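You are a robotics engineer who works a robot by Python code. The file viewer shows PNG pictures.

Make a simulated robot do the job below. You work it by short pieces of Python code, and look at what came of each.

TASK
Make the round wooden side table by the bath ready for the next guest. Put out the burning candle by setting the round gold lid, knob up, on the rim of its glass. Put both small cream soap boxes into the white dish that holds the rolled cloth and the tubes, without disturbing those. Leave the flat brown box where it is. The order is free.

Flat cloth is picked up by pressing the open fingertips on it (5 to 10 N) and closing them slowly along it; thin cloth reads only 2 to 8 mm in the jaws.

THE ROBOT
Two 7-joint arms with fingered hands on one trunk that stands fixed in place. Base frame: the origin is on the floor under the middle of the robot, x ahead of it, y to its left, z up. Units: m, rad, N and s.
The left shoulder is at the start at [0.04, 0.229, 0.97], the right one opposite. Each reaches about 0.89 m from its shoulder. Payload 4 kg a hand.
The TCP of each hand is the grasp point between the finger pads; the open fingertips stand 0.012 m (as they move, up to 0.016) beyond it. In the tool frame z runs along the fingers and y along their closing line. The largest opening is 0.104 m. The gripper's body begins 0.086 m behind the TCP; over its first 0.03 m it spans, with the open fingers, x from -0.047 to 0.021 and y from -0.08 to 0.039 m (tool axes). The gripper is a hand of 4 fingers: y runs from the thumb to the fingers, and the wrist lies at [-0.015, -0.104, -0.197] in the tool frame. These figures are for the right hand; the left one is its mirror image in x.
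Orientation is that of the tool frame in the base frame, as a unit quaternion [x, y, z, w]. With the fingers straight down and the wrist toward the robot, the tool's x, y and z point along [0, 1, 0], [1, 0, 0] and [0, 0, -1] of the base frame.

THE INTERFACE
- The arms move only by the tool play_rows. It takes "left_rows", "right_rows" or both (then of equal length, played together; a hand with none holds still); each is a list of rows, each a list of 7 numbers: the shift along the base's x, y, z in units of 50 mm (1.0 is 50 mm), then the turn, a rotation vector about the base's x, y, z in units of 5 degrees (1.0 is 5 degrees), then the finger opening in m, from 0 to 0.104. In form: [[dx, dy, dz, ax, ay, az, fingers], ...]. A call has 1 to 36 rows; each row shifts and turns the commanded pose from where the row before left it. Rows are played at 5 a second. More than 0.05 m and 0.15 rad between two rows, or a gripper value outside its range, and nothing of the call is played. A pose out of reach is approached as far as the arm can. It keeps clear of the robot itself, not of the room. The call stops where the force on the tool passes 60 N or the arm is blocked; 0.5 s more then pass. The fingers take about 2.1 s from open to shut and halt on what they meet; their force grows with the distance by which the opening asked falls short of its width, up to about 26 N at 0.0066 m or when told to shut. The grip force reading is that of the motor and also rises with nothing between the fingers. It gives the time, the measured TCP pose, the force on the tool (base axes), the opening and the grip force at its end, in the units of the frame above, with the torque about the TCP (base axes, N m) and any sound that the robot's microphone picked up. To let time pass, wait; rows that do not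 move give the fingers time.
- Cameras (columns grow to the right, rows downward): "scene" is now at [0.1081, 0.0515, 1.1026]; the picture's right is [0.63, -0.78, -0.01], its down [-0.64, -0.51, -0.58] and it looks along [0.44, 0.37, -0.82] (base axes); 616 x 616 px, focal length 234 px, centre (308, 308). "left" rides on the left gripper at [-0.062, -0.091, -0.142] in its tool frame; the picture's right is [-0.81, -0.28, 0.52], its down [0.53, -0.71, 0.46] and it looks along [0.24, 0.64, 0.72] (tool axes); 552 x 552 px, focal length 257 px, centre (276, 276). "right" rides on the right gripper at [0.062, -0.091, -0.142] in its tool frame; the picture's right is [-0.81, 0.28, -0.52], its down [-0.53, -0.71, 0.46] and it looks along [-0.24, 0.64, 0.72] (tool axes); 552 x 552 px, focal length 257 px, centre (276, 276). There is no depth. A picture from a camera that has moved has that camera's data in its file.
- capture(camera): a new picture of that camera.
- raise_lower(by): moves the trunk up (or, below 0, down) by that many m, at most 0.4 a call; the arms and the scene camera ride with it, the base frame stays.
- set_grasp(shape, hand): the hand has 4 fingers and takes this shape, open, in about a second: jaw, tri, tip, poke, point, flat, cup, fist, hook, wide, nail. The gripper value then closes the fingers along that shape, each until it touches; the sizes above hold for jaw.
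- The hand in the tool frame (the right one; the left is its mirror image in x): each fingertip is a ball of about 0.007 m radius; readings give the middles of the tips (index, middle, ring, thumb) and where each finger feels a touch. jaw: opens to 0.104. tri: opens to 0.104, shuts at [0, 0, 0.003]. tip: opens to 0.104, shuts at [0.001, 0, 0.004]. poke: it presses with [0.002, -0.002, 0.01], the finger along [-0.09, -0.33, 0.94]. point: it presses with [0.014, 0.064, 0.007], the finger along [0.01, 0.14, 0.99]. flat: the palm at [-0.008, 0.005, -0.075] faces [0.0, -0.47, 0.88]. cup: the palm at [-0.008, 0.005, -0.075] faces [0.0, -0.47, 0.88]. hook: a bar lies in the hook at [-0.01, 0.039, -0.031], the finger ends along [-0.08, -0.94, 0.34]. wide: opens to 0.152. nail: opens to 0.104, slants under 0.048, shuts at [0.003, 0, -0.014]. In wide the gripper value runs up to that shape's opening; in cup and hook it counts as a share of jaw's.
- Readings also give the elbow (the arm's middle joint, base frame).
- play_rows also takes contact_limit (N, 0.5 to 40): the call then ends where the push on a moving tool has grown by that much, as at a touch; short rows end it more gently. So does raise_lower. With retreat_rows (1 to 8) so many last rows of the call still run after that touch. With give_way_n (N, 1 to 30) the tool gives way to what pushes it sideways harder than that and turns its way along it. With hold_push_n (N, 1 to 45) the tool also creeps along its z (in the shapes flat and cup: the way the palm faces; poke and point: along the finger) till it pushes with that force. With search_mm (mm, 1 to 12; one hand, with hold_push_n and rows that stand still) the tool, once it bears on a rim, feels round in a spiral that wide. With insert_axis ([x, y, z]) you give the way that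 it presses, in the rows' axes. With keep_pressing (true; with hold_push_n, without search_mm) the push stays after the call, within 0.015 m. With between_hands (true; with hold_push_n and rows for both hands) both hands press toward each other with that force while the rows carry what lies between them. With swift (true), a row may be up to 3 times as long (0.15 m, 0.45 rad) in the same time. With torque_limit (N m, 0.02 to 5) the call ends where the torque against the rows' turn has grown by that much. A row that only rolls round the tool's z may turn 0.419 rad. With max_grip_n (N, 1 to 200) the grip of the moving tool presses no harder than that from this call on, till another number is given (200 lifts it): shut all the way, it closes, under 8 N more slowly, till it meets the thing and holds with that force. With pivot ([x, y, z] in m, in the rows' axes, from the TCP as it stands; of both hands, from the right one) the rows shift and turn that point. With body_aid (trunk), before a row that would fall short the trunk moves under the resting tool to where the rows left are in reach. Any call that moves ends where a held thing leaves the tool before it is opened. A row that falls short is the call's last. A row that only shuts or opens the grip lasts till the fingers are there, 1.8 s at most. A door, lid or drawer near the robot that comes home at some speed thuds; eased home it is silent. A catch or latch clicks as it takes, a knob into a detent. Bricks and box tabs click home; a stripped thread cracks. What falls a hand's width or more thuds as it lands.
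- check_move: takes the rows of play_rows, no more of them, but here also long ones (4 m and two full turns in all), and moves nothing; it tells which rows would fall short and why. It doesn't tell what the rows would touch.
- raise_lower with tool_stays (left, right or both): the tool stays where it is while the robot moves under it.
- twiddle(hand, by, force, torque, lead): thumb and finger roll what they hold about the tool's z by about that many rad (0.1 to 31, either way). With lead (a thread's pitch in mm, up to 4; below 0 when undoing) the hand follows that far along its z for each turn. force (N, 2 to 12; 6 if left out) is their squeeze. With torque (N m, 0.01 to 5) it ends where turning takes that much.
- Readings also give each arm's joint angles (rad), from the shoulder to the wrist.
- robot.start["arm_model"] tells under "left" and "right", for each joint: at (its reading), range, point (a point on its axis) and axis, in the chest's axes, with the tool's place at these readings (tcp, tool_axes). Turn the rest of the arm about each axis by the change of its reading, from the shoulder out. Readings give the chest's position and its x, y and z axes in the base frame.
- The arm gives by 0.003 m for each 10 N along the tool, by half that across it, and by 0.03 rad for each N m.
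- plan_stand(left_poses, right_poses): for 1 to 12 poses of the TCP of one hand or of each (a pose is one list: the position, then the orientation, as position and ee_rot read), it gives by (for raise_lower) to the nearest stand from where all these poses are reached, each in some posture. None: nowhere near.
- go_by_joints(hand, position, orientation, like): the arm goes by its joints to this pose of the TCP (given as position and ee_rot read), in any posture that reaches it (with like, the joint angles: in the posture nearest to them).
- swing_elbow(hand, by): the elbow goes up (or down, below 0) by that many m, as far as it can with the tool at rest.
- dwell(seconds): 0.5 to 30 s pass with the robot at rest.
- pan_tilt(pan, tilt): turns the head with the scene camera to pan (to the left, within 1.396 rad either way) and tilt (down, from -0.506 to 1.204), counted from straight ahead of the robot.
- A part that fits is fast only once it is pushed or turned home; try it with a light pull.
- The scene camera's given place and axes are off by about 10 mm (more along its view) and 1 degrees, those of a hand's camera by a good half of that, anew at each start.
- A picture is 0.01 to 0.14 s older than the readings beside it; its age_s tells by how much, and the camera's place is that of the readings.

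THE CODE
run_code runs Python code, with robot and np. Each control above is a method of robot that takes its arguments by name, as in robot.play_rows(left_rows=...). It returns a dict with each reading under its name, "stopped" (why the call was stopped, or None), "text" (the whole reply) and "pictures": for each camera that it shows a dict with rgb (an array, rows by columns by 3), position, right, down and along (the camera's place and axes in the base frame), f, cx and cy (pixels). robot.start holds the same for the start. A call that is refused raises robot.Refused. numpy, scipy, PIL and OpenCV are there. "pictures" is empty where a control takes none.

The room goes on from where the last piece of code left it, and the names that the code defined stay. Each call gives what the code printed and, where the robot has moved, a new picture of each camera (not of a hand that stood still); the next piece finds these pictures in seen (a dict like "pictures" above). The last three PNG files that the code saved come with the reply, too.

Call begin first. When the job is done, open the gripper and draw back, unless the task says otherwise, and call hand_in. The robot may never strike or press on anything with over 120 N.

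Request:
begin()

```text
The code runs in /workdir/runs/start0.
time_s: 0.0
left_position: [0.3817, 0.4264, 0.7447]
left_ee_rot: [0.706, 0.708, 0.0, -0.002]
left_contact_force: [-0.4, -0.5, 0.2]
left_moment: [-0.02, 0.01, -0.01]
left_grip_width: 0.1034
left_gripper_force: 0.0
left_shape: jaw
left_fingertips: [[-0.0066, 0.058, 0.003], [0.0108, 0.0586, 0.0045], [0.028, 0.0605, 0.0002], [-0.0001, -0.0586, 0.002]]
left_joint angles: [-0.344, 0.962, 0.646, 2.356, 1.037, -1.503, 0.344]
left_elbow: [0.0015, 0.5222, 0.7881]
right_position: [0.4742, 0.0897, 0.7682]
right_ee_rot: [0.708, 0.706, 0.0, 0.0]
right_contact_force: [0.0, 0.6, -0.7]
right_moment: [-0.04, 0.0, -0.02]
right_grip_width: 0.1037
right_gripper_force: 0.1
right_shape: jaw
right_fingertips: [[0.0062, 0.0584, 0.0033], [-0.0113, 0.0591, 0.0034], [-0.0286, 0.0592, 0.0008], [0.0003, -0.0589, 0.0013]]
right_joint angles: [1.735, 0.11, -1.723, 1.883, -2.101, 1.541, -1.319]
right_elbow: [0.3833, -0.2398, 1.0243]
trunk travel left (down, up): [-0.175, 0.332]
chest position: [0.0119, 0.0006, 0.9701]
chest axes: [[0.9999, -0.0002, -0.0134], [0.0002, 1.0, 0.0], [0.0134, 0.0, 0.9999]]
head pan, tilt: [0.682, 0.948]
at 0 s; pictures: scene, right, left
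```

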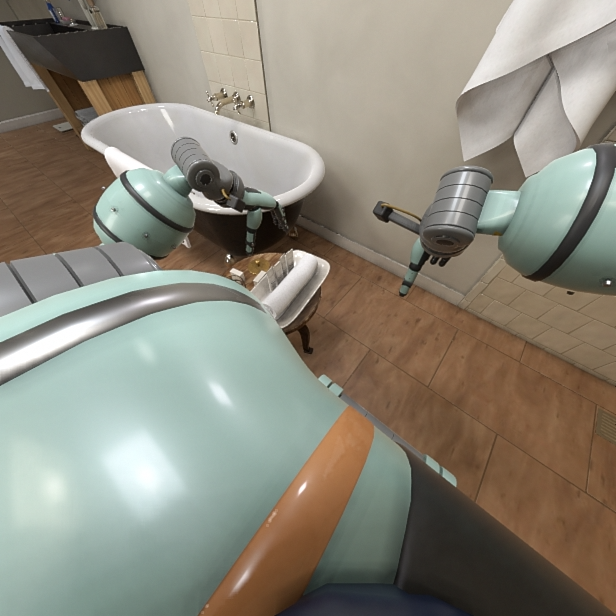

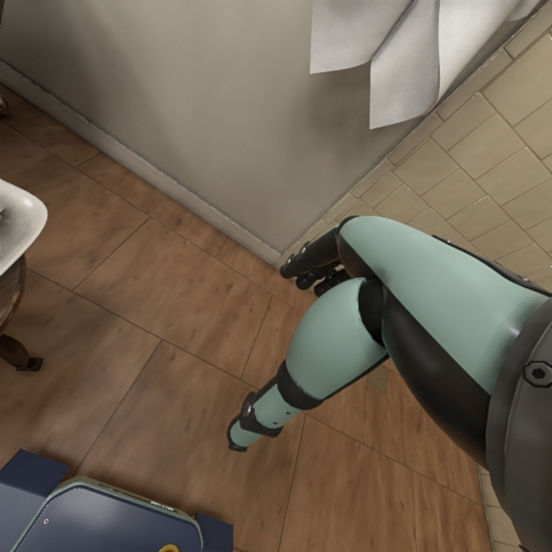

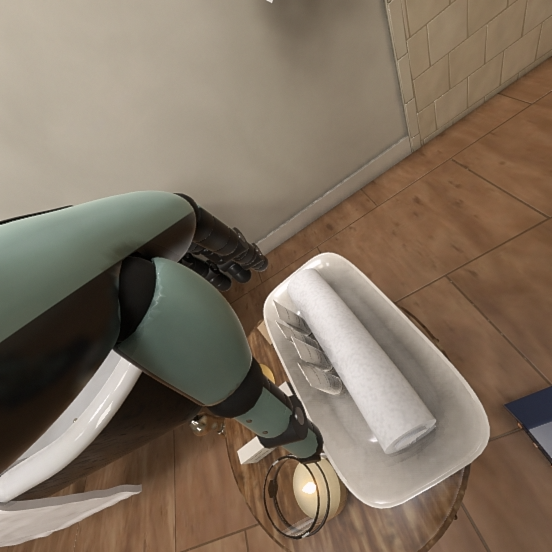

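```python
import json
from PIL import Image
s=robot.start
print(s.keys())
for k,p in s['pictures'].items():
    print(k,{a:(np.round(b,4).tolist() if a!='rgb' else b.shape) for a,b in p.items()})
print(s['arm_model'])
def crop(p,box,scale,name):
    im=Image.fromarray(p['rgb']).crop(box)
    im=im.resize((int(im.width*scale),int(im.height*scale)),Image.LANCZOS); im.save(name)
crop(s['pictures']['scene'],(200,220,360,380),6,'a.png')
crop(s['pictures']['left'],(190,230,510,552),3,'b.png')
```

```text
dict_keys(['stopped', 'text', 'time_s', 'left_position', 'left_ee_rot', 'left_contact_force', 'left_moment', 'left_grip_width', 'left_gripper_force', 'left_shape', 'left_fingertips', 'left_joint angles', 'left_elbow', 'right_position', 'right_ee_rot', 'right_contact_force', 'right_moment', 'right_grip_width', 'right_gripper_force', 'right_shape', 'right_fingertips', 'right_joint angles', 'right_elbow', 'trunk travel left (down, up)', 'chest position', 'chest axes', 'head pan, tilt', 'pictures', 'arm_model'])
scene {'position': [0.1081, 0.0515, 1.1026], 'right': [0.6304, -0.7762, -0.0084], 'down': [-0.6379, -0.5118, -0.5754], 'along': [0.4424, 0.3681, -0.8178], 'f': 233.8, 'cx': 308.0, 'cy': 308.0, 'age_s': 0.043, 'rgb': (616, 616, 3)}
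right {'position': [0.383, 0.1525, 0.911], 'right': [0.2729, -0.8114, 0.5169], 'down': [-0.7144, -0.5308, -0.4559], 'along': [0.6443, -0.2449, -0.7245], 'f': 257.4, 'cx': 276.0, 'cy': 276.0, 'age_s': 0.03, 'rgb': (552, 552, 3)}
left {'position': [0.2922, 0.3634, 0.8872], 'right': [-0.2761, -0.8081, -0.5203], 'down': [-0.7146, 0.5346, -0.4512], 'along': [0.6427, 0.2472, -0.7251], 'f': 257.4, 'cx': 276.0, 'cy': 276.0, 'age_s': 0.032, 'rgb': (552, 552, 3)}
{'left': {'at': [-0.34296, 0.96168, 0.64507, 2.35654, 1.03603, -1.50343, 0.34418], 'range': [[-1.15192, 2.96706], [-0.40143, 2.56563], [-2.56563, 2.56563], [0.03491, 2.51327], [-2.86234, 2.86234], [-2.00713, 2.00713], [-3.00197, 3.00197]], 'point': [[0.027, 0.1579, 0.0007], [0.027, 0.2289, 0.0007], [0.0079, 0.3136, -0.0552], [-0.0089, 0.5219, -0.1794], [0.0854, 0.5129, -0.1331], [0.2523, 0.4406, -0.0195], [0.2865, 0.4408, -0.0626]], 'axis': [[0.0, -1.0, 0.0], [0.9461, 0.0, -0.3237], [0.1852, -0.8202, 0.5413], [0.3566, -0.4571, -0.8148], [-0.7783, 0.3371, -0.5298], [-0.2629, -0.9411, -0.2126], [-0.6213, -0.0034, 0.7835]], 'slides': [False, False, False, False, False, False, False], 'tcp': [0.3616, 0.4264, -0.2141], 'tool_axes': [[-0.0017, 1.0, 0.0031], [0.9997, 0.0016, 0.0247], [0.0247, 0.0031, -0.9997]]}, 'right': {'at': [1.73468, 0.10996, -1.72212, 1.88356, -2.10155, 1.5413, -1.31999], 'range': [[-1.15192, 2.96706], [-0.40143, 2.56563], [-2.56563, 2.56563], [0.03491, 2.51327], [-2.86234, 2.86234], [-2.00713, 2.00713], [-3.00197, 3.00197]], 'point': [[0.027, -0.158, 0.0007], [0.027, -0.2289, 0.0007], [0.1282, -0.2403, 0.0188], [0.3682, -0.2369, 0.0572], [0.3801, -0.133, 0.0432], [0.3428, 0.0748, 0.0052], [0.377, 0.0747, -0.0378]], 'axis': [[0.0, -1.0, 0.0], [0.1763, 0.0, -0.9843], [0.9784, -0.1097, 0.1753], [-0.158, 0.1498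, 0.976], [-0.1742, 0.9687, -0.1769], [-0.7582, -0.2466, -0.6036], [0.6229, -0.0003, -0.7823]], 'slides': [False, False, False, False, False, False, False], 'tcp': [0.4524, 0.0897, -0.1892], 'tool_axes': [[0.0014, 1.0, 0.0007], [0.9996, -0.0015, 0.0266], [0.0266, 0.0007, -0.9996]]}}
at 0 s; pictures: a.png, b.png
```

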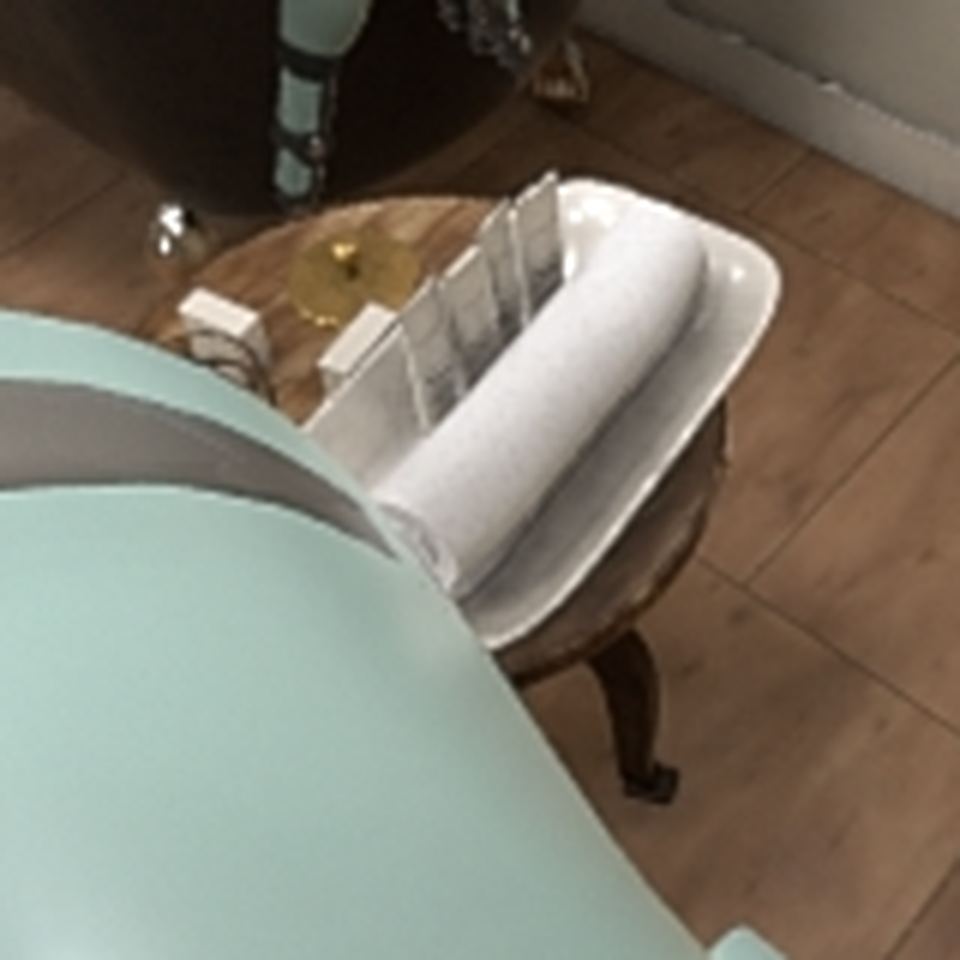

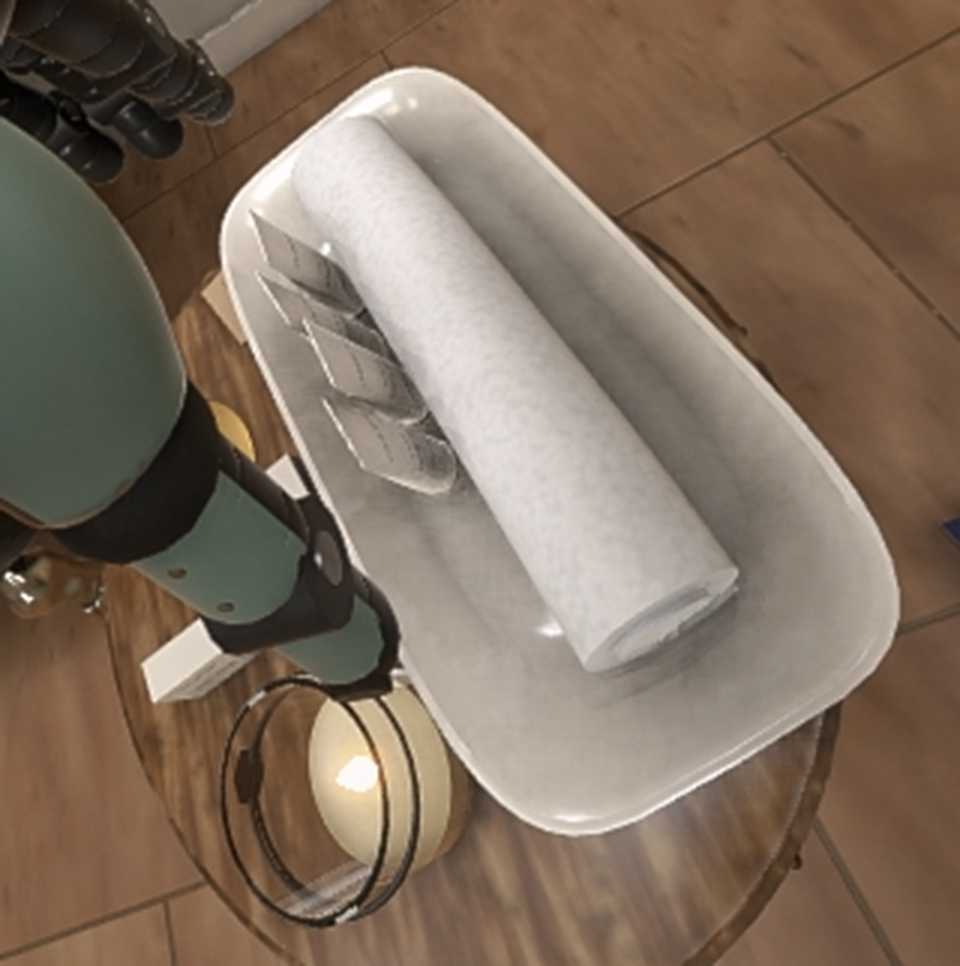

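```python
from scipy.spatial.transform import Rotation as Rot
import cv2
np.set_printoptions(precision=4,suppress=True)
def ray(p,u,v):
    d=np.array(p['along'])+np.array(p['right'])*(u-p['cx'])/p['f']+np.array(p['down'])*(v-p['cy'])/p['f']
    return np.array(p['position']),d/np.linalg.norm(d)
def tri(*obs):
    A=np.zeros((3,3));b=np.zeros(3);rs=[]
    for p,u,v in obs:
        o,d=ray(p,u,v);M=np.eye(3)-np.outer(d,d);A+=M;b+=M@o;rs.append((o,M))
    X=np.linalg.solve(A,b)
    return X,[round(float(np.linalg.norm(M@(X-o))),4) for o,M in rs]
def onz(p,u,v,z):
    o,d=ray(p,u,v);return o+d*(z-o[2])/d[2]
def proj(p,X):
    X=np.asarray(X,float);r=X-np.array(p['position']);z=r@np.array(p['along'])
    return np.stack([p['cx']+p['f']*(r@np.array(p['right']))/z,p['cy']+p['f']*(r@np.array(p['down']))/z],-1)
S0=s['pictures']['scene'];L0=s['pictures']['left']
def sc(x,y):return (S0,200+x/6,220+y/6)
def lc(x,y):return (L0,190+x/3,230+y/3)
print('tube top',tri(sc(555,175),lc(250,212)))
print('tube top near',tri(sc(400,322),lc(322,397)))
print('box far corner',tri(sc(180,310),lc(155,700)))
print('box far corner',tri(sc(197,288),lc(140,665)))
print('dish corner',tri(sc(775,262),lc(420,68)))
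print('roll end',tri(sc(420,540),lc(665,620)))
```

```text
tube top (array([0.5582, 0.4997, 0.5498]), [0.0087, 0.0087])
tube top near (array([0.437 , 0.5007, 0.5362]), [0.0003, 0.0003])
box far corner (array([0.3516, 0.5966, 0.5594]), [0.0139, 0.0139])
box far corner (array([0.3654, 0.5974, 0.5645]), [0.0142, 0.0142])
dish corner (array([0.6102, 0.3766, 0.514 ]), [0.0096, 0.0096])
roll end (array([0.3199, 0.3933, 0.5486]), [0.0179, 0.0179])
at 0 s; pictures: none, as the robot has not moved
```

```python
for uv in [(290,203),(322,170),(240,212),(200,205),(150,190)]:
    print(uv,onz(S0,*uv,0.6),onz(S0,*uv,0.7))
cur={'left':None,'right':None}
last=s
def pose(h,r=None):
    r=r or last
    return np.array(r[h+'_position']),Rot.from_quat(r[h+'_ee_rot'])
grip={'left':0.104,'right':0.104}
def rows_to(h,P=None,R=None,g=None,step=0.03,astep=0.1,n=None,frm=None):
    p0,R0=frm or pose(h)
    P=p0 if P is None else np.array(P,float)
    R=R0 if R is None else R
    dv=P-p0; rv=(R*R0.inv()).as_rotvec()
    if n is None: n=max(1,int(np.ceil(np.linalg.norm(dv)/step)),int(np.ceil(np.linalg.norm(rv)/astep)))
    g=grip[h] if g is None else g
    return [list(dv/n/0.05)+list(np.degrees(rv)/n/5)+[g] for _ in range(n)]
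def show(r,h='left'):
    print('t',r['time_s'],'stopped',r['stopped'],'pos',r[h+'_position'],'rot',r[h+'_ee_rot'],'F',r[h+'_contact_force'],'w',r[h+'_grip_width'],'gf',r[h+'_gripper_force'],'elbow',r[h+'_elbow'])
def play(h,rows,**kw):
    global last
    for i in range(0,len(rows),36):
        r=robot.play_rows(**{h+'_rows':[[float(x) for x in q] for q in rows[i:i+36]]},**kw); last=r
        grip[h]=rows[i:i+36][-1][6]
        if r['stopped']: break
    show(r,h); return r
def move(h,P=None,R=None,g=None,step=0.03,astep=0.1,n=None,**kw):
    return play(h,rows_to(h,P,R,g,step,astep,n),**kw)
def check(h,P=None,R=None,frm=None):
    r=robot.check_move(**{h+'_rows':[[float(x) for x in q] for q in rows_to(h,P,R,step=0.04,astep=0.14,frm=frm)]}); print(r['text']); return r
Rdown=Rot.from_matrix(np.array([[0,1,0],[1,0,0],[0,0,-1]]).T)
def Rz(d): return Rot.from_euler('z',d,degrees=True)
def Ry(d): return Rot.from_euler('y',d,degrees=True)
def Rx(d): return Rot.from_euler('x',d,degrees=True)
views={}
def cap(name,cam='left'):
    r=robot.capture(camera=cam); p=r['pictures'][cam]; views[name]=p; return p
check('left',[0.36,0.60,0.78],Rdown)
```

```text
(290, 203) [0.7201 0.6431 0.6   ] [0.5983 0.5254 0.7   ]
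(322, 170) [1.0076 0.7064 0.6   ] [0.8286 0.5761 0.7   ]
(240, 212) [0.5603 0.7493 0.6   ] [0.4703 0.6105 0.7   ]
(200, 205) [0.4957 0.9054 0.6   ] [0.4186 0.7355 0.7   ]
(150, 190) [0.434  1.1603 0.6   ] [0.3692 0.9397 0.7   ]
every row is in reach
left fingertips at the last pose, as now bent (base frame): [[0.416, 0.594, 0.779], [0.417, 0.611, 0.778], [0.418, 0.628, 0.782], [0.299, 0.6, 0.78]]
at 0 s; pictures: scene
```

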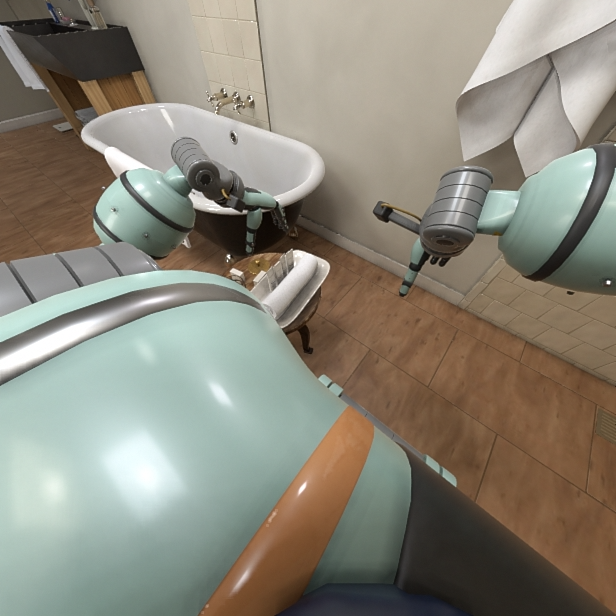

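```python
r=move('left',[0.36,0.62,0.78],Rdown)
p=cap('v1'); crop(p,(230,250,552,552),3,'a.png')
```

```text
t 2.6 stopped None pos [0.3575, 0.6201, 0.7808] rot [0.706, 0.708, 0.0, -0.003] F [0.5, -0.2, -0.2] w 0.1034 gf 0.0 elbow [-0.0049, 0.5286, 0.809]
at 3 s; pictures: scene, left, a.png
```

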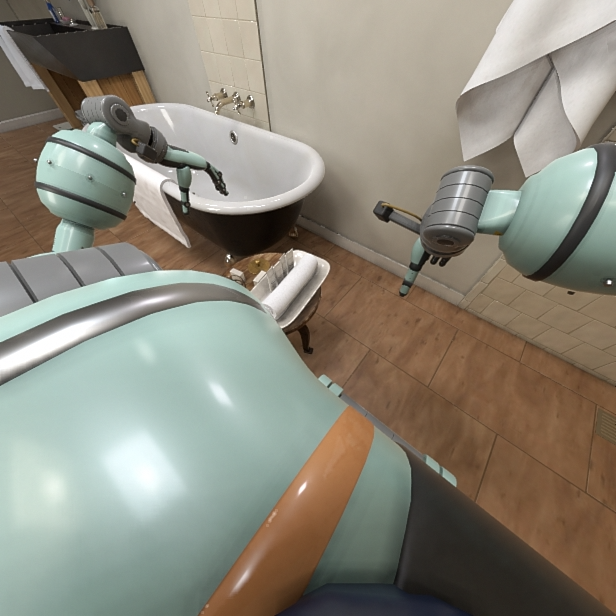

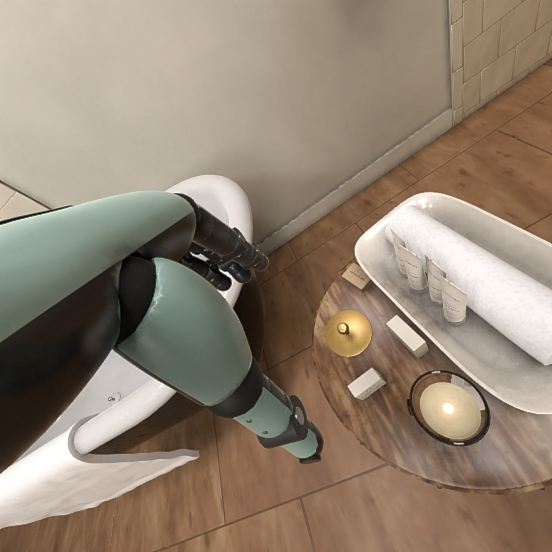

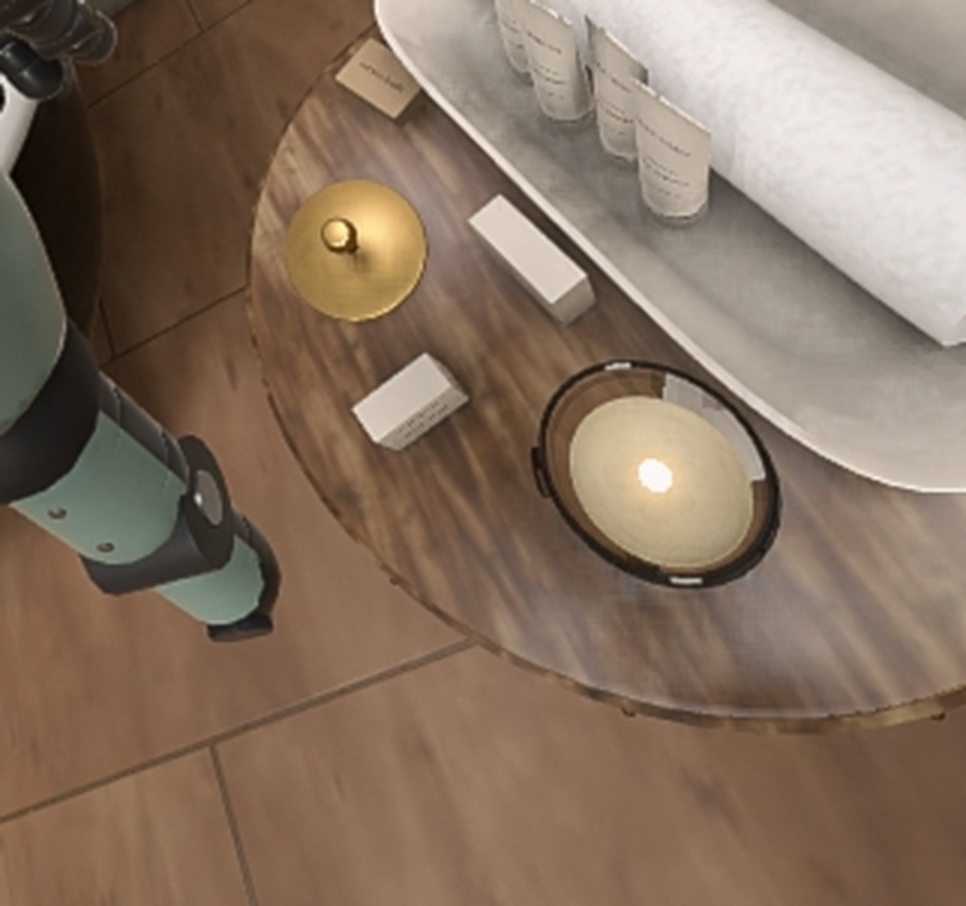

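```python
r=move('left',[0.28,0.64,0.70],Rdown)
p=cap('v2'); crop(p,(230,150,552,472),3,'a.png')
r=move('left',[0.42,0.66,0.70],Ry(15)*Rdown)
p=cap('v3'); crop(p,(230,150,552,552),2.5,'b.png')
```

```text
t 3.9 stopped None pos [0.2808, 0.64, 0.7001] rot [0.707, 0.707, 0.0, 0.001] F [-0.1, -0.2, -0.1] w 0.1038 gf 0.0 elbow [-0.0549, 0.479, 0.7544]
t 5.3 stopped None pos [0.4205, 0.6612, 0.7004] rot [0.702, 0.699, -0.097, -0.095] F [0.5, 0.1, 0.2] w 0.1038 gf 0.1 elbow [0.0687, 0.5611, 0.8747]
at 5 s; pictures: scene, left, a.png, b.png
```

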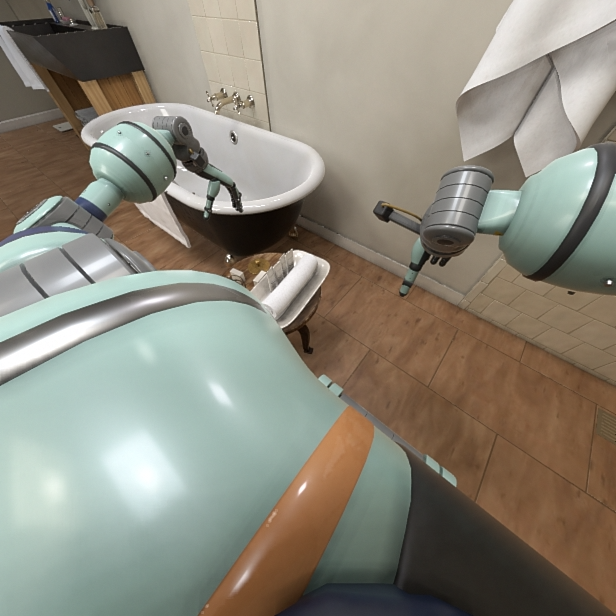

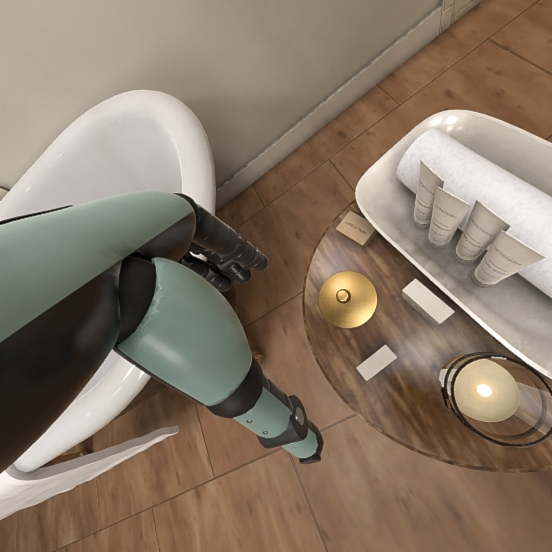

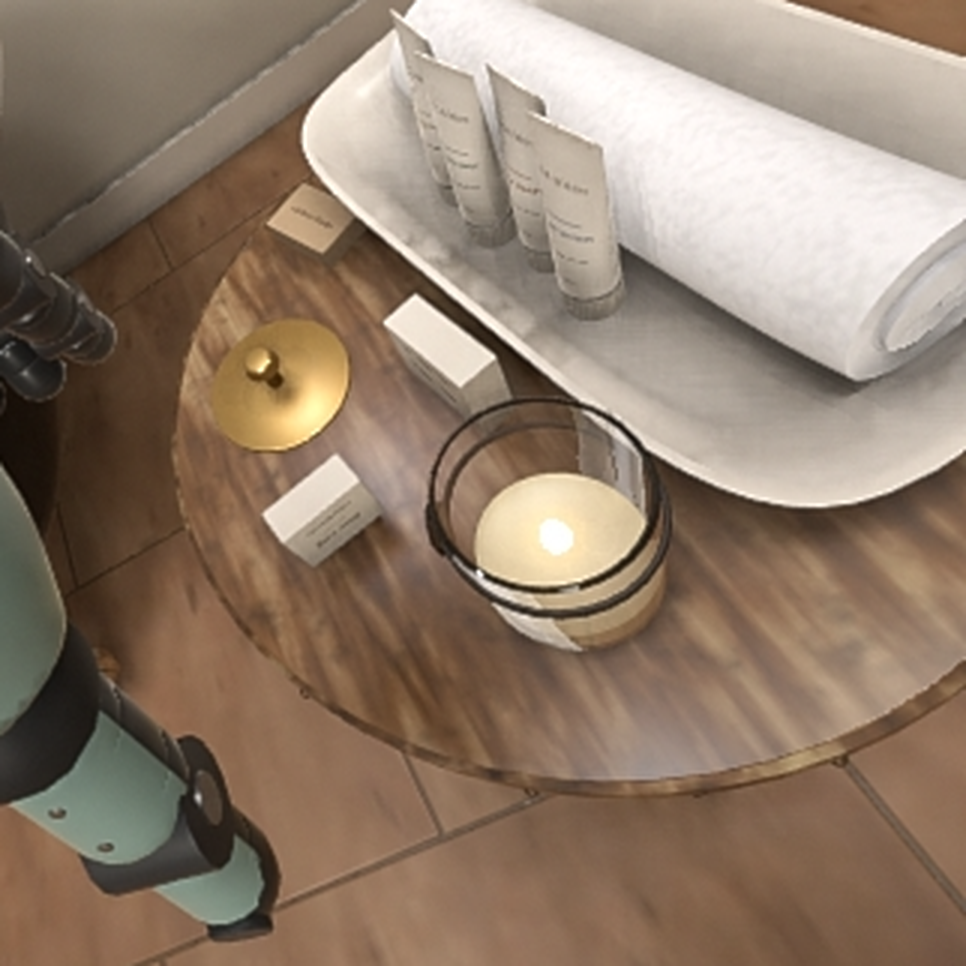

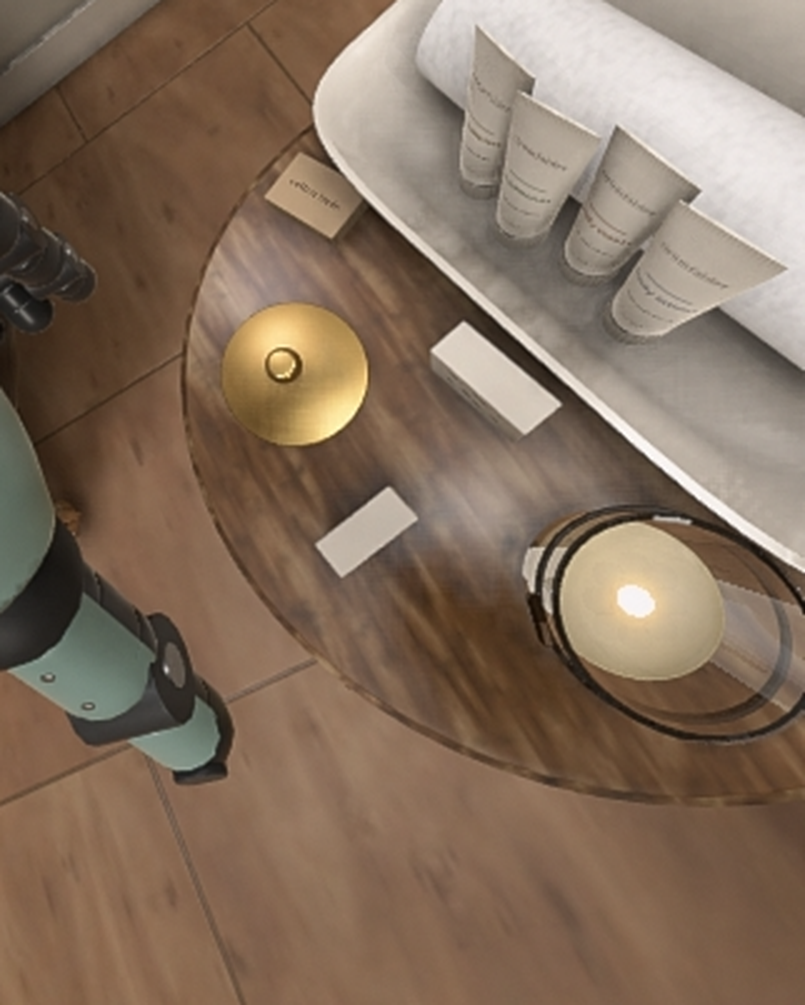

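```python
def c1(x,y):return (views['v1'],230+x/3,250+y/3)
def c2(x,y):return (views['v2'],230+x/3,150+y/3)
def c3(x,y):return (views['v3'],230+x/2.5,150+y/2.5)
pts={'A1':[c1(352,408),c2(262,516),c3(316,543),lc(140,665)],
'A2':[c1(427,353),c2(336,455),c3(389,487)],
'A3':[c1(452,385),c2(360,483),c3(417,519)],
'A4':[c1(376,441),c2(283,543),c3(341,577),lc(155,700)],
'B1':[c1(469,220),c2(384,322),c3(431,351)],
'B2':[c1(500,195),c2(416,294),c3(464,322),lc(288,455)],
'B3':[c1(586,275),c2(497,357),c3(561,404)],
'B4':[c1(553,305),c2(461,387),c3(526,434)],
'knob':[c1(338,235),c2(260,363),c3(282,364)],
'flame':[c1(655,475),c2(555,537),c3(636,600),lc(357,773)],
'br1':[c1(336,77),c2(267,225),c3(264,197)],
'br2':[c1(372,39),c2(305,183),c3(300,152)],
'br3':[c1(394,119),c2(323,254),c3(333,238)],
't4a':[c1(636,80),c2(527,111),c3(680,201),lc(322,397)],
't4b':[c1(710,132),c2(603,148),c3(787,268),lc(362,467)],
't3a':[c1(587,15),c2(487,64),c3(617,126),lc(303,318)],
't1a':[c2(391,8),c3(477,26),lc(250,212)],
'Abot':[c1(468,399),c2(383,513)],
'Abot2':[c1(397,450),c2(314,567)],
}
X={}
for k,o in pts.items():
    X[k],e=tri(*o); print(k,X[k],e)
```

```text
A1 [0.3718 0.6583 0.5023] [0.0018, 0.0007, 0.0027, 0.0015]
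A2 [0.3808 0.6118 0.4983] [0.0021, 0.0013, 0.0012]
A3 [0.3625 0.6087 0.4969] [0.0017, 0.0011, 0.0009]
A4 [0.3541 0.655  0.5002] [0.0021, 0.0001, 0.0012, 0.0011]
B1 [0.4274 0.5579 0.5075] [0.0021, 0.001, 0.0013]
B2 [0.4296 0.5383 0.5115] [0.0021, 0.0002, 0.0027, 0.0011]
B3 [0.3782 0.5267 0.5072] [0.0021, 0.0009, 0.0015]
B4 [0.3733 0.5469 0.5081] [0.0027, 0.0013, 0.0019]
knob [0.4667 0.6262 0.4823] [0.0026, 0.0011, 0.0017]
flame [0.2978 0.5525 0.5072] [0.0022, 0.0009, 0.0025, 0.0016]
br1 [0.5721 0.5798 0.4696] [0.0026, 0.0013, 0.0017]
br2 [0.5834 0.5453 0.4708] [0.0034, 0.0011, 0.0024]
br3 [0.5201 0.5614 0.4729] [0.0026, 0.0009, 0.0022]
t4a [0.4125 0.4755 0.5977] [0.0036, 0.0007, 0.0038, 0.0013]
t4b [0.3796 0.4691 0.598 ] [0.002, 0.0012, 0.0026, 0.0016]
t3a [0.4473 0.4715 0.5977] [0.0027, 0.0004, 0.0032, 0.0012]
t1a [0.5142 0.4795 0.5984] [0.0003, 0.0029, 0.0029]
Abot [0.3585 0.6089 0.4659] [0.0008, 0.0008]
Abot2 [0.3507 0.6534 0.4666] [0.0002, 0.0002]
at 5 s; pictures: none, as the robot has not moved
```

```python
tp={}
def capv(name,cam='left'):
    global last
    r=robot.capture(camera=cam); p=r['pictures'][cam]; views[name]=p
    if cam+'_position' in r: last=r
    p['tcp']=pose(cam); return p
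for P,R in [([0.40,0.66,0.70],Rz(-35)*Rdown),([0.36,0.55,0.72],Rz(-20)*Ry(10)*Rdown),([0.36,0.50,0.72],Rz(35)*Ry(10)*Rdown),([0.42,0.62,0.70],Rz(35)*Rdown)]:
    check('left',P,R)
r=robot.capture(camera='left'); print(r.keys())
```

```text
every row is in reach
left fingertips at the last pose, as now bent (base frame): [[0.443, 0.622, 0.698], [0.454, 0.635, 0.697], [0.464, 0.648, 0.701], [0.351, 0.694, 0.697]]
every row is in reach
left fingertips at the last pose, as now bent (base frame): [[0.411, 0.525, 0.708], [0.417, 0.54, 0.707], [0.424, 0.556, 0.711], [0.304, 0.57, 0.728]]
every row is in reach
left fingertips at the last pose, as now bent (base frame): [[0.409, 0.528, 0.708], [0.4, 0.542, 0.707], [0.391, 0.557, 0.711], [0.311, 0.466, 0.728]]
every row is in reach
left fingertips at the last pose, as now bent (base frame): [[0.47, 0.648, 0.698], [0.461, 0.663, 0.697], [0.452, 0.677, 0.701], [0.371, 0.586, 0.697]]
dict_keys(['stopped', 'text', 'taken', 'pictures'])
at 5 s; pictures: scene
```

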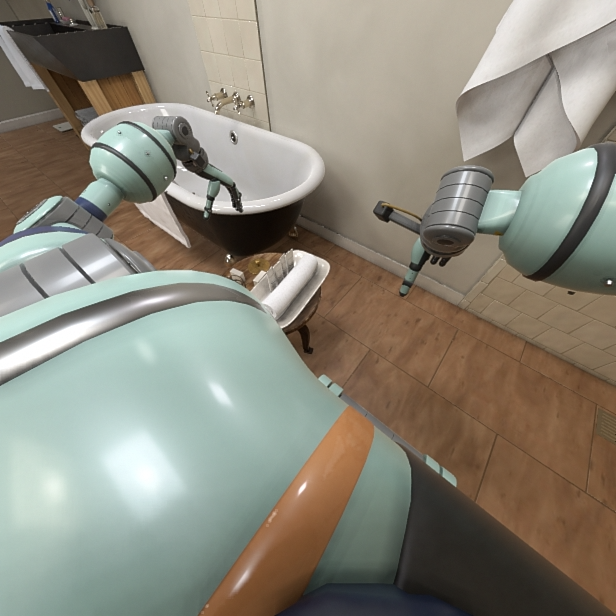

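```python
i=4
for P,R in [([0.36,0.70,0.72],Rz(-35)*Rdown),([0.36,0.55,0.72],Rz(-20)*Ry(10)*Rdown),([0.38,0.52,0.72],Rz(35)*Ry(10)*Rdown),([0.44,0.62,0.70],Rz(35)*Rdown)]:
    move('left',P,R); robot.dwell(seconds=0.5); capv('v%d'%i); i+=1
im=np.vstack([np.hstack([views['v4']['rgb'],views['v5']['rgb']]),np.hstack([views['v6']['rgb'],views['v7']['rgb']])])
Image.fromarray(im).save('a.png')
```

```text
t 7.2 stopped None pos [0.3575, 0.6992, 0.7202] rot [0.887, 0.462, 0.003, 0.005] F [0.7, 0.0, 0.4] w 0.1038 gf 0.1 elbow [0.0468, 0.5544, 0.8518]
t 9.2 stopped None pos [0.3614, 0.5496, 0.7198] rot [0.815, 0.573, -0.047, -0.073] F [0.0, 0.0, 0.2] w 0.1038 gf 0.2 elbow [0.0027, 0.5324, 0.8125]
t 12.1 stopped None pos [0.3797, 0.521, 0.7198] rot [0.46, 0.883, -0.079, -0.039] F [0.2, 0.5, 0.3] w 0.1038 gf 0.1 elbow [0.0185, 0.5303, 0.8029]
t 13.8 stopped None pos [0.4425, 0.6192, 0.7003] rot [0.464, 0.886, 0.001, 0.0] F [-0.4, -0.4, 1.0] w 0.1038 gf 0.1 elbow [0.0338, 0.5359, 0.8099]
at 14 s; pictures: scene, left, a.png
```

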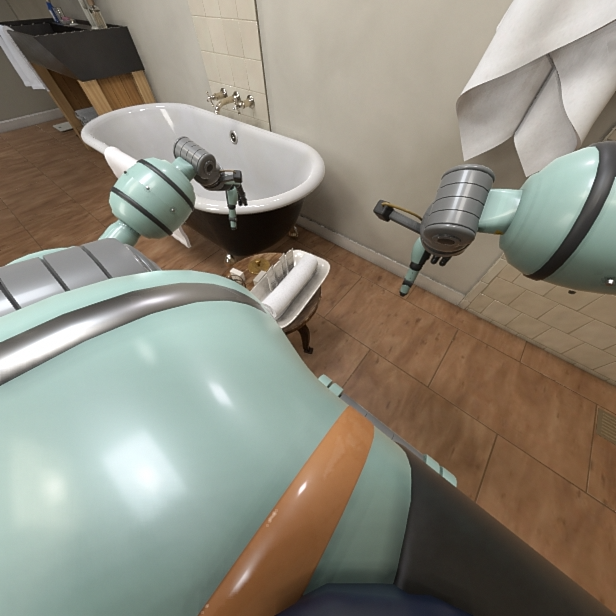

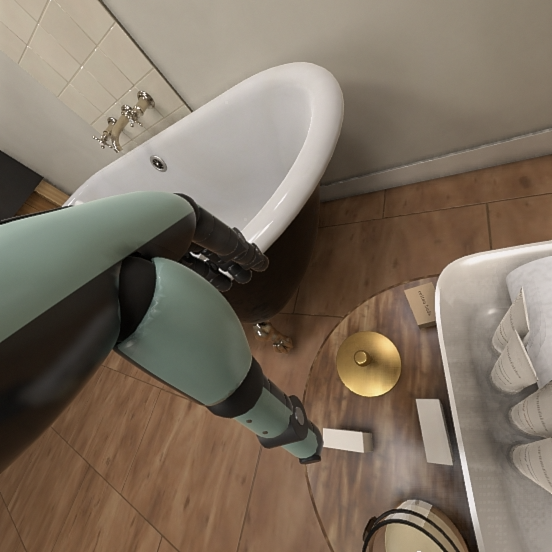

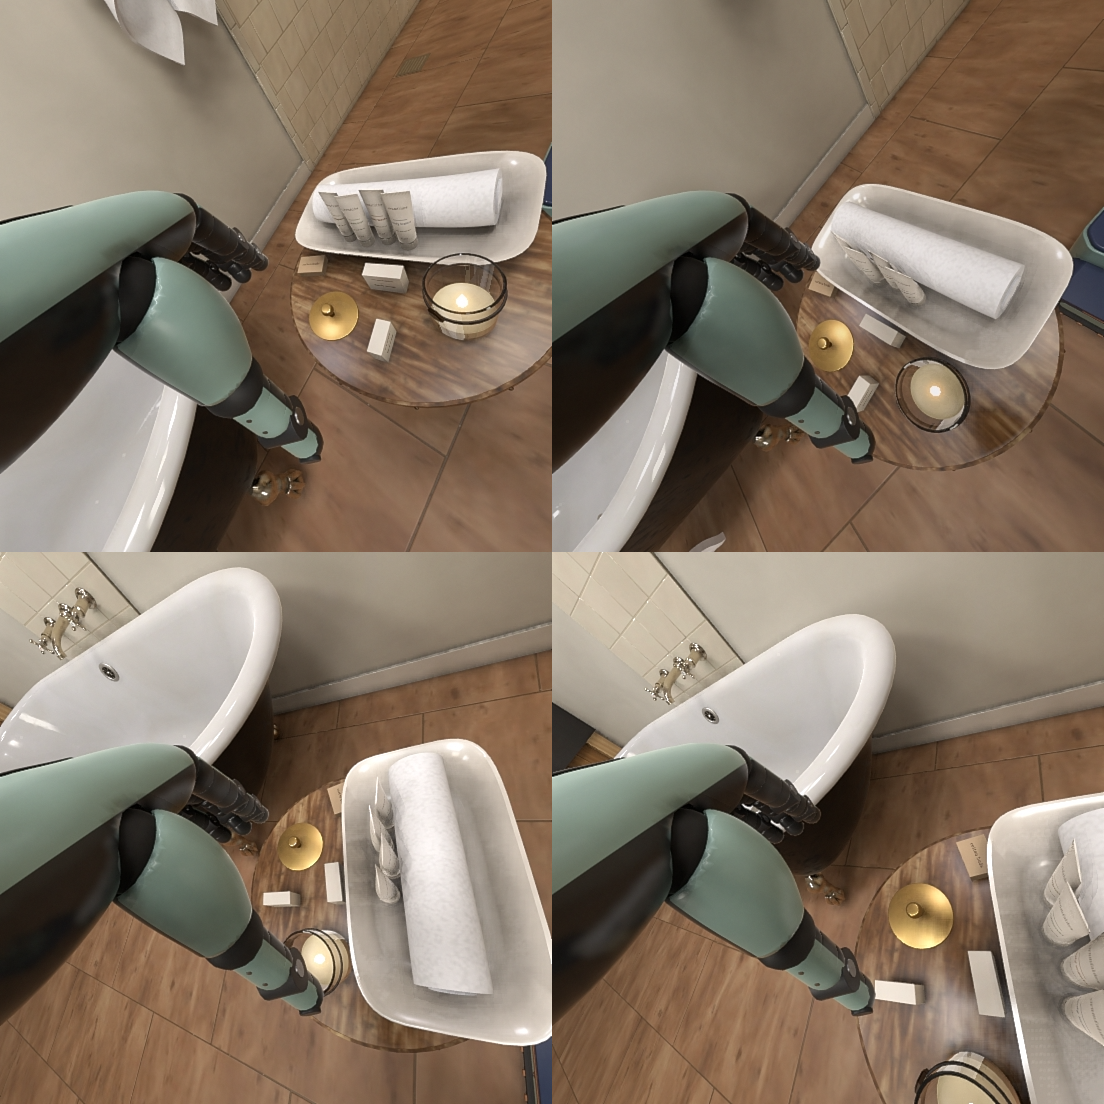

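```python
from scipy.optimize import least_squares
views['v0']=L0
mask=np.full((552,552),255,np.uint8)
cv2.fillPoly(mask,[np.array([(0,210),(150,180),(200,185),(280,255),(262,285),(240,305),(265,360),(335,440),(325,475),(290,470),(200,420),(120,365),(0,490)])],0)
sift=cv2.SIFT_create(contrastThreshold=0.008,edgeThreshold=12)
feat={}
def getfeat(n):
    g=cv2.cvtColor(views[n]['rgb'],cv2.COLOR_RGB2GRAY)
    g=cv2.resize(g,None,fx=2,fy=2,interpolation=cv2.INTER_CUBIC)
    kp,d=sift.detectAndCompute(g,cv2.resize(mask,None,fx=2,fy=2))
    feat[n]=((np.array([k.pt for k in kp])+0.5-0.25)/2,d)
names=['v%d'%i for i in range(8)]
for n in names: getfeat(n)
def camR(p): return np.array([p['right'],p['down'],p['along']]).T
def corr(p,x):
    Rc=camR(p); q=dict(p)
    q['position']=np.array(p['position'])+Rc@x[:3]
    R2=Rc@Rot.from_rotvec(x[3:6]).as_matrix()
    q['right'],q['down'],q['along']=R2.T
    return q
def rays(p,uv):
    d=np.c_[(uv[:,0]-p['cx'])/p['f'],(uv[:,1]-p['cy'])/p['f'],np.ones(len(uv))]@camR(p).T
    return np.array(p['position']),d/np.linalg.norm(d,axis=1)[:,None]
def epi(pa,pb,ua,ub):
    oa,da=rays(pa,ua);ob,db=rays(pb,ub);b=ob-oa;b/=np.linalg.norm(b)
    na=np.cross(b,da);nb=np.cross(b,db)
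    return (na*db).sum(1)/np.sqrt((na**2).sum(1)+(nb**2).sum(1))*257
M=[]
bf=cv2.BFMatcher()
def matchall(names):
    M=[]
    for i,a in enumerate(names):
        for b in names[i+1:]:
            m=bf.knnMatch(feat[a][1],feat[b][1],k=2)
            m=[x for x,y in m if x.distance<0.75*y.distance]
            if not m: continue
            ua=feat[a][0][[x.queryIdx for x in m]];ub=feat[b][0][[x.trainIdx for x in m]]
            e=epi(views[a],views[b],ua,ub);ok=np.abs(e)<5
            if ok.sum()>5: M.append((a,b,ua[ok],ub[ok]))
    return M
M=matchall(names)
print([(a,b,len(u)) for a,b,u,_ in M])
def res(x): return np.concatenate([epi(corr(views[a],x),corr(views[b],x),ua,ub) for a,b,ua,ub in M]+[x[:3]/0.01*0.3,x[3:]/0.02*0.3])
o=least_squares(res,np.zeros(6),loss='soft_l1',f_scale=0.3,x_scale=0.01)
print(o.x,np.median(np.abs(res(np.zeros(6)))),np.median(np.abs(res(o.x))))
print(np.sqrt(np.diag(np.linalg.inv(o.jac.T@o.jac)))*0.3)
xc=o.x
for a,b,ua,ub in M: print(a,b,len(ua),np.round(np.median(epi(corr(views[a],xc),corr(views[b],xc),ua,ub)),2),end=' | ')
print()
for k,ob in pts.items():
    X[k],e=tri(*[(corr(p,xc),u,v) for p,u,v in ob]); print(k,X[k],e)
```

```text
[('v0', 'v1', 285), ('v0', 'v2', 140), ('v0', 'v3', 166), ('v0', 'v4', 67), ('v0', 'v5', 234), ('v0', 'v6', 109), ('v0', 'v7', 27), ('v1', 'v2', 453), ('v1', 'v3', 330), ('v1', 'v4', 149), ('v1', 'v5', 306), ('v1', 'v6', 154), ('v1', 'v7', 103), ('v2', 'v3', 245), ('v2', 'v4', 149), ('v2', 'v5', 180), ('v2', 'v6', 93), ('v2', 'v7', 97), ('v3', 'v4', 88), ('v3', 'v5', 130), ('v3', 'v6', 148), ('v3', 'v7', 174), ('v4', 'v5', 186), ('v4', 'v6', 66), ('v4', 'v7', 67), ('v5', 'v6', 133), ('v5', 'v7', 37), ('v6', 'v7', 375)]
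[ 0.0021  0.0004  0.0181 -0.0006 -0.0072 -0.0018] 0.5069083186694798 0.2741388986220982
[0.0002 0.0002 0.0002 0.0004 0.0002 0.0002]
v0 v1 285 0.2 | v0 v2 140 -0.16 | v0 v3 166 -0.15 | v0 v4 67 -0.04 | v0 v5 234 -0.04 | v0 v6 109 -0.06 | v0 v7 27 0.08 | v1 v2 453 -0.23 | v1 v3 330 -0.26 | v1 v4 149 -0.53 | v1 v5 306 0.16 | v1 v6 154 0.32 | v1 v7 103 0.19 | v2 v3 245 -0.26 | v2 v4 149 -0.0 | v2 v5 180 -0.61 | v2 v6 93 -0.33 | v2 v7 97 -0.29 | v3 v4 88 -0.33 | v3 v5 130 -0.02 | v3 v6 148 -0.03 | v3 v7 174 0.06 | v4 v5 186 -0.21 | v4 v6 66 -0.17 | v4 v7 67 -0.34 | v5 v6 133 0.34 | v5 v7 37 0.29 | v6 v7 375 0.01 | 
A1 [0.3814 0.6621 0.4927] [0.0005, 0.001, 0.0013, 0.0007]
A2 [0.3892 0.6162 0.4927] [0.0008, 0.001, 0.0004]
A3 [0.3713 0.6131 0.491 ] [0.0007, 0.0009, 0.0002]
A4 [0.3639 0.6588 0.4905] [0.0008, 0.0007, 0.0007, 0.0013]
B1 [0.4346 0.5637 0.502 ] [0.0006, 0.0005, 0.0002]
B2 [0.4394 0.5437 0.5006] [0.0007, 0.0008, 0.0001, 0.0004]
B3 [0.3871 0.533  0.5007] [0.0005, 0.0004, 0.0003]
B4 [0.3821 0.5527 0.5017] [0.0012, 0.0008, 0.0008]
knob [0.4726 0.6305 0.4782] [0.0008, 0.0006, 0.0007]
flame [0.3089 0.5572 0.4956] [0.0011, 0.0008, 0.0009, 0.0011]
br1 [0.5752 0.5859 0.4665] [0.0011, 0.0011, 0.0002]
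br2 [0.5864 0.5523 0.4675] [0.0012, 0.0005, 0.0008]
br3 [0.5248 0.5677 0.4692] [0.0005, 0.0007, 0.001]
t4a [0.4226 0.481  0.5853] [0.0022, 0.0013, 0.0009, 0.0002]
t4b [0.39   0.4745 0.5853] [0.0007, 0.0008, 0.0004, 0.0014]
t3a [0.4571 0.4771 0.5854] [0.0013, 0.0007, 0.0002, 0.0006]
t1a [0.5228 0.4853 0.5862] [0.0011, 0.0002, 0.0013]
Abot [0.3707 0.6143 0.452 ] [0.0008, 0.0008]
Abot2 [0.3628 0.6588 0.4529] [0.0002, 0.0002]
at 14 s; pictures: none, as the robot has not moved
```

```python
def und(uv,x):
    d=(uv-276-x[8:10])/257.4; r2=(d**2).sum(1,keepdims=True)
    return 276+257.4*d*(1+x[6]+x[7]*r2)
def res2(x,free):
    x=x*free
    return np.concatenate([epi(corr(views[a],x),corr(views[b],x),und(ua,x),und(ub,x)) for a,b,ua,ub in M]+[x[:3]/0.01*0.3,x[3:6]/0.02*0.3])
for free in [[1]*6+[0,0,0,0],[1]*6+[1,0,0,0],[1]*6+[0,1,0,0],[1]*6+[1,1,0,0],[1]*10]:
    free=np.array(free,float)
    o=least_squares(res2,np.zeros(10),args=(free,),loss='soft_l1',f_scale=0.3,x_scale=[0.01]*8+[1,1])
    print(o.x*free,round(o.cost,1),np.median(np.abs(o.fun)))
p=views['v7'];P,R=p['tcp']
im=cv2.resize(p['rgb'],None,fx=3,fy=3,interpolation=cv2.INTER_CUBIC)
for t in last['left_fingertips']:
    W=P+R.apply(t)
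    for q,c in [(p,(255,0,0)),(corr(p,xc),(0,255,0))]:
        uv=proj(q,W); z=(W-q['position'])@q['along']
        cv2.circle(im,tuple(int(a*3) for a in uv),int(3*257*0.007/z),c,1)
Image.fromarray(im[600:1500,450:1100]).save('a.png')
```

```text
[ 0.0021  0.0004  0.0181 -0.0006 -0.0072 -0.0018  0.      0.      0.
  0.    ] 497.1 0.27414967871854823
[ 0.0019  0.0001  0.0168 -0.001  -0.0072 -0.0019 -0.003   0.      0.
  0.    ] 496.0 0.27561911391636257
[ 0.0021  0.0003  0.018  -0.0007 -0.0072 -0.0018 -0.     -0.0002  0.
  0.    ] 497.1 0.27352579785987685
[ 0.0019  0.0001  0.0168 -0.0011 -0.0071 -0.0019 -0.003  -0.0001  0.
  0.    ] 496.0 0.2755936643059925
[ 0.0014 -0.0003  0.0152  0.0008 -0.0111 -0.0014 -0.0055  0.0007 -1.4015
 -0.679 ] 493.8 0.2807387976981752
at 14 s; pictures: a.png
```

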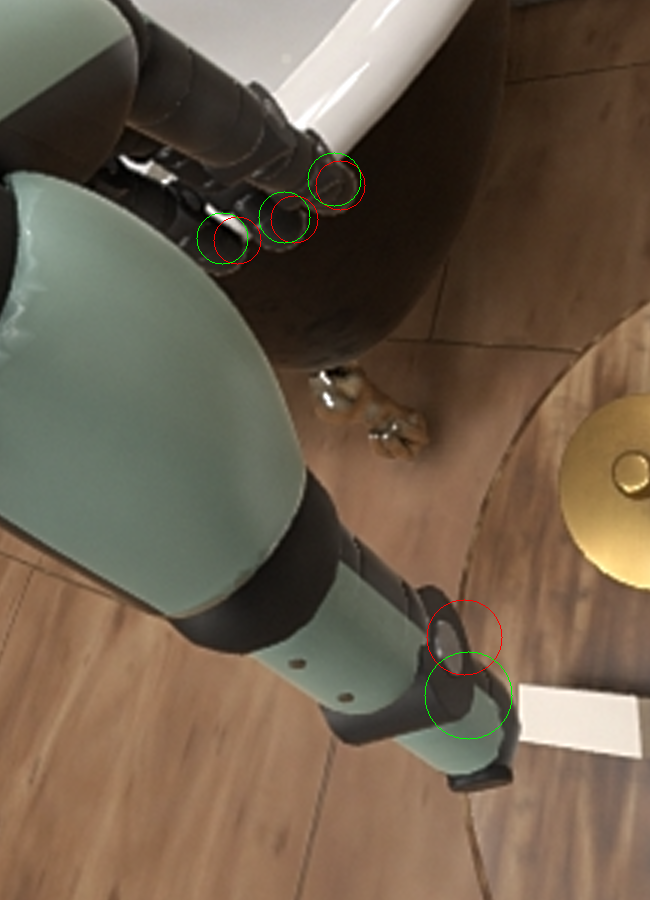

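```python
def C(n): return corr(views[n],xc) if isinstance(n,str) else corr(n,xc)
def zoom(n,Xc,half=0.06,size=480,marks=None,cam=None):
    p=cam or C(n); uv=proj(p,Xc); z=np.linalg.norm(np.array(Xc)-p['position']); h=half/z*257*1.2
    sc_=size/(2*h)
    A=np.array([[sc_,0,-(uv[0]-h-0.5)*sc_-0.5],[0,sc_,-(uv[1]-h-0.5)*sc_-0.5]])
    im=cv2.warpAffine(p['rgb'],A,(size,size),flags=cv2.INTER_CUBIC)
    for m,c in (marks or []):
        q=(proj(p,np.atleast_2d(m))-(uv-h))*sc_
        for a in q: cv2.circle(im,(int(a[0]),int(a[1])),1,c,-1)
    return im,(uv-h,sc_)
def grid(ims,cols):
    ims=list(ims)
    while len(ims)%cols: ims.append(np.zeros_like(ims[0]))
    return np.vstack([np.hstack(ims[i:i+cols]) for i in range(0,len(ims),cols)])
def circ(c,r,n=48):
    t=np.linspace(0,2*np.pi,n,endpoint=False); return np.c_[c[0]+r*np.cos(t),c[1]+r*np.sin(t),np.full(n,c[2])]
Image.fromarray(grid([zoom(n,[0.4726,0.6305,0.46],0.05,400)[0] for n in ['v1','v2','v3','v4','v6','v7']],3)).save('a.png')
Image.fromarray(grid([zoom(n,[0.309,0.557,0.52],0.065,400)[0] for n in ['v0','v1','v2','v3','v4','v5']],3)).save('b.png')
```

```text
at 14 s; pictures: a.png, b.png
```

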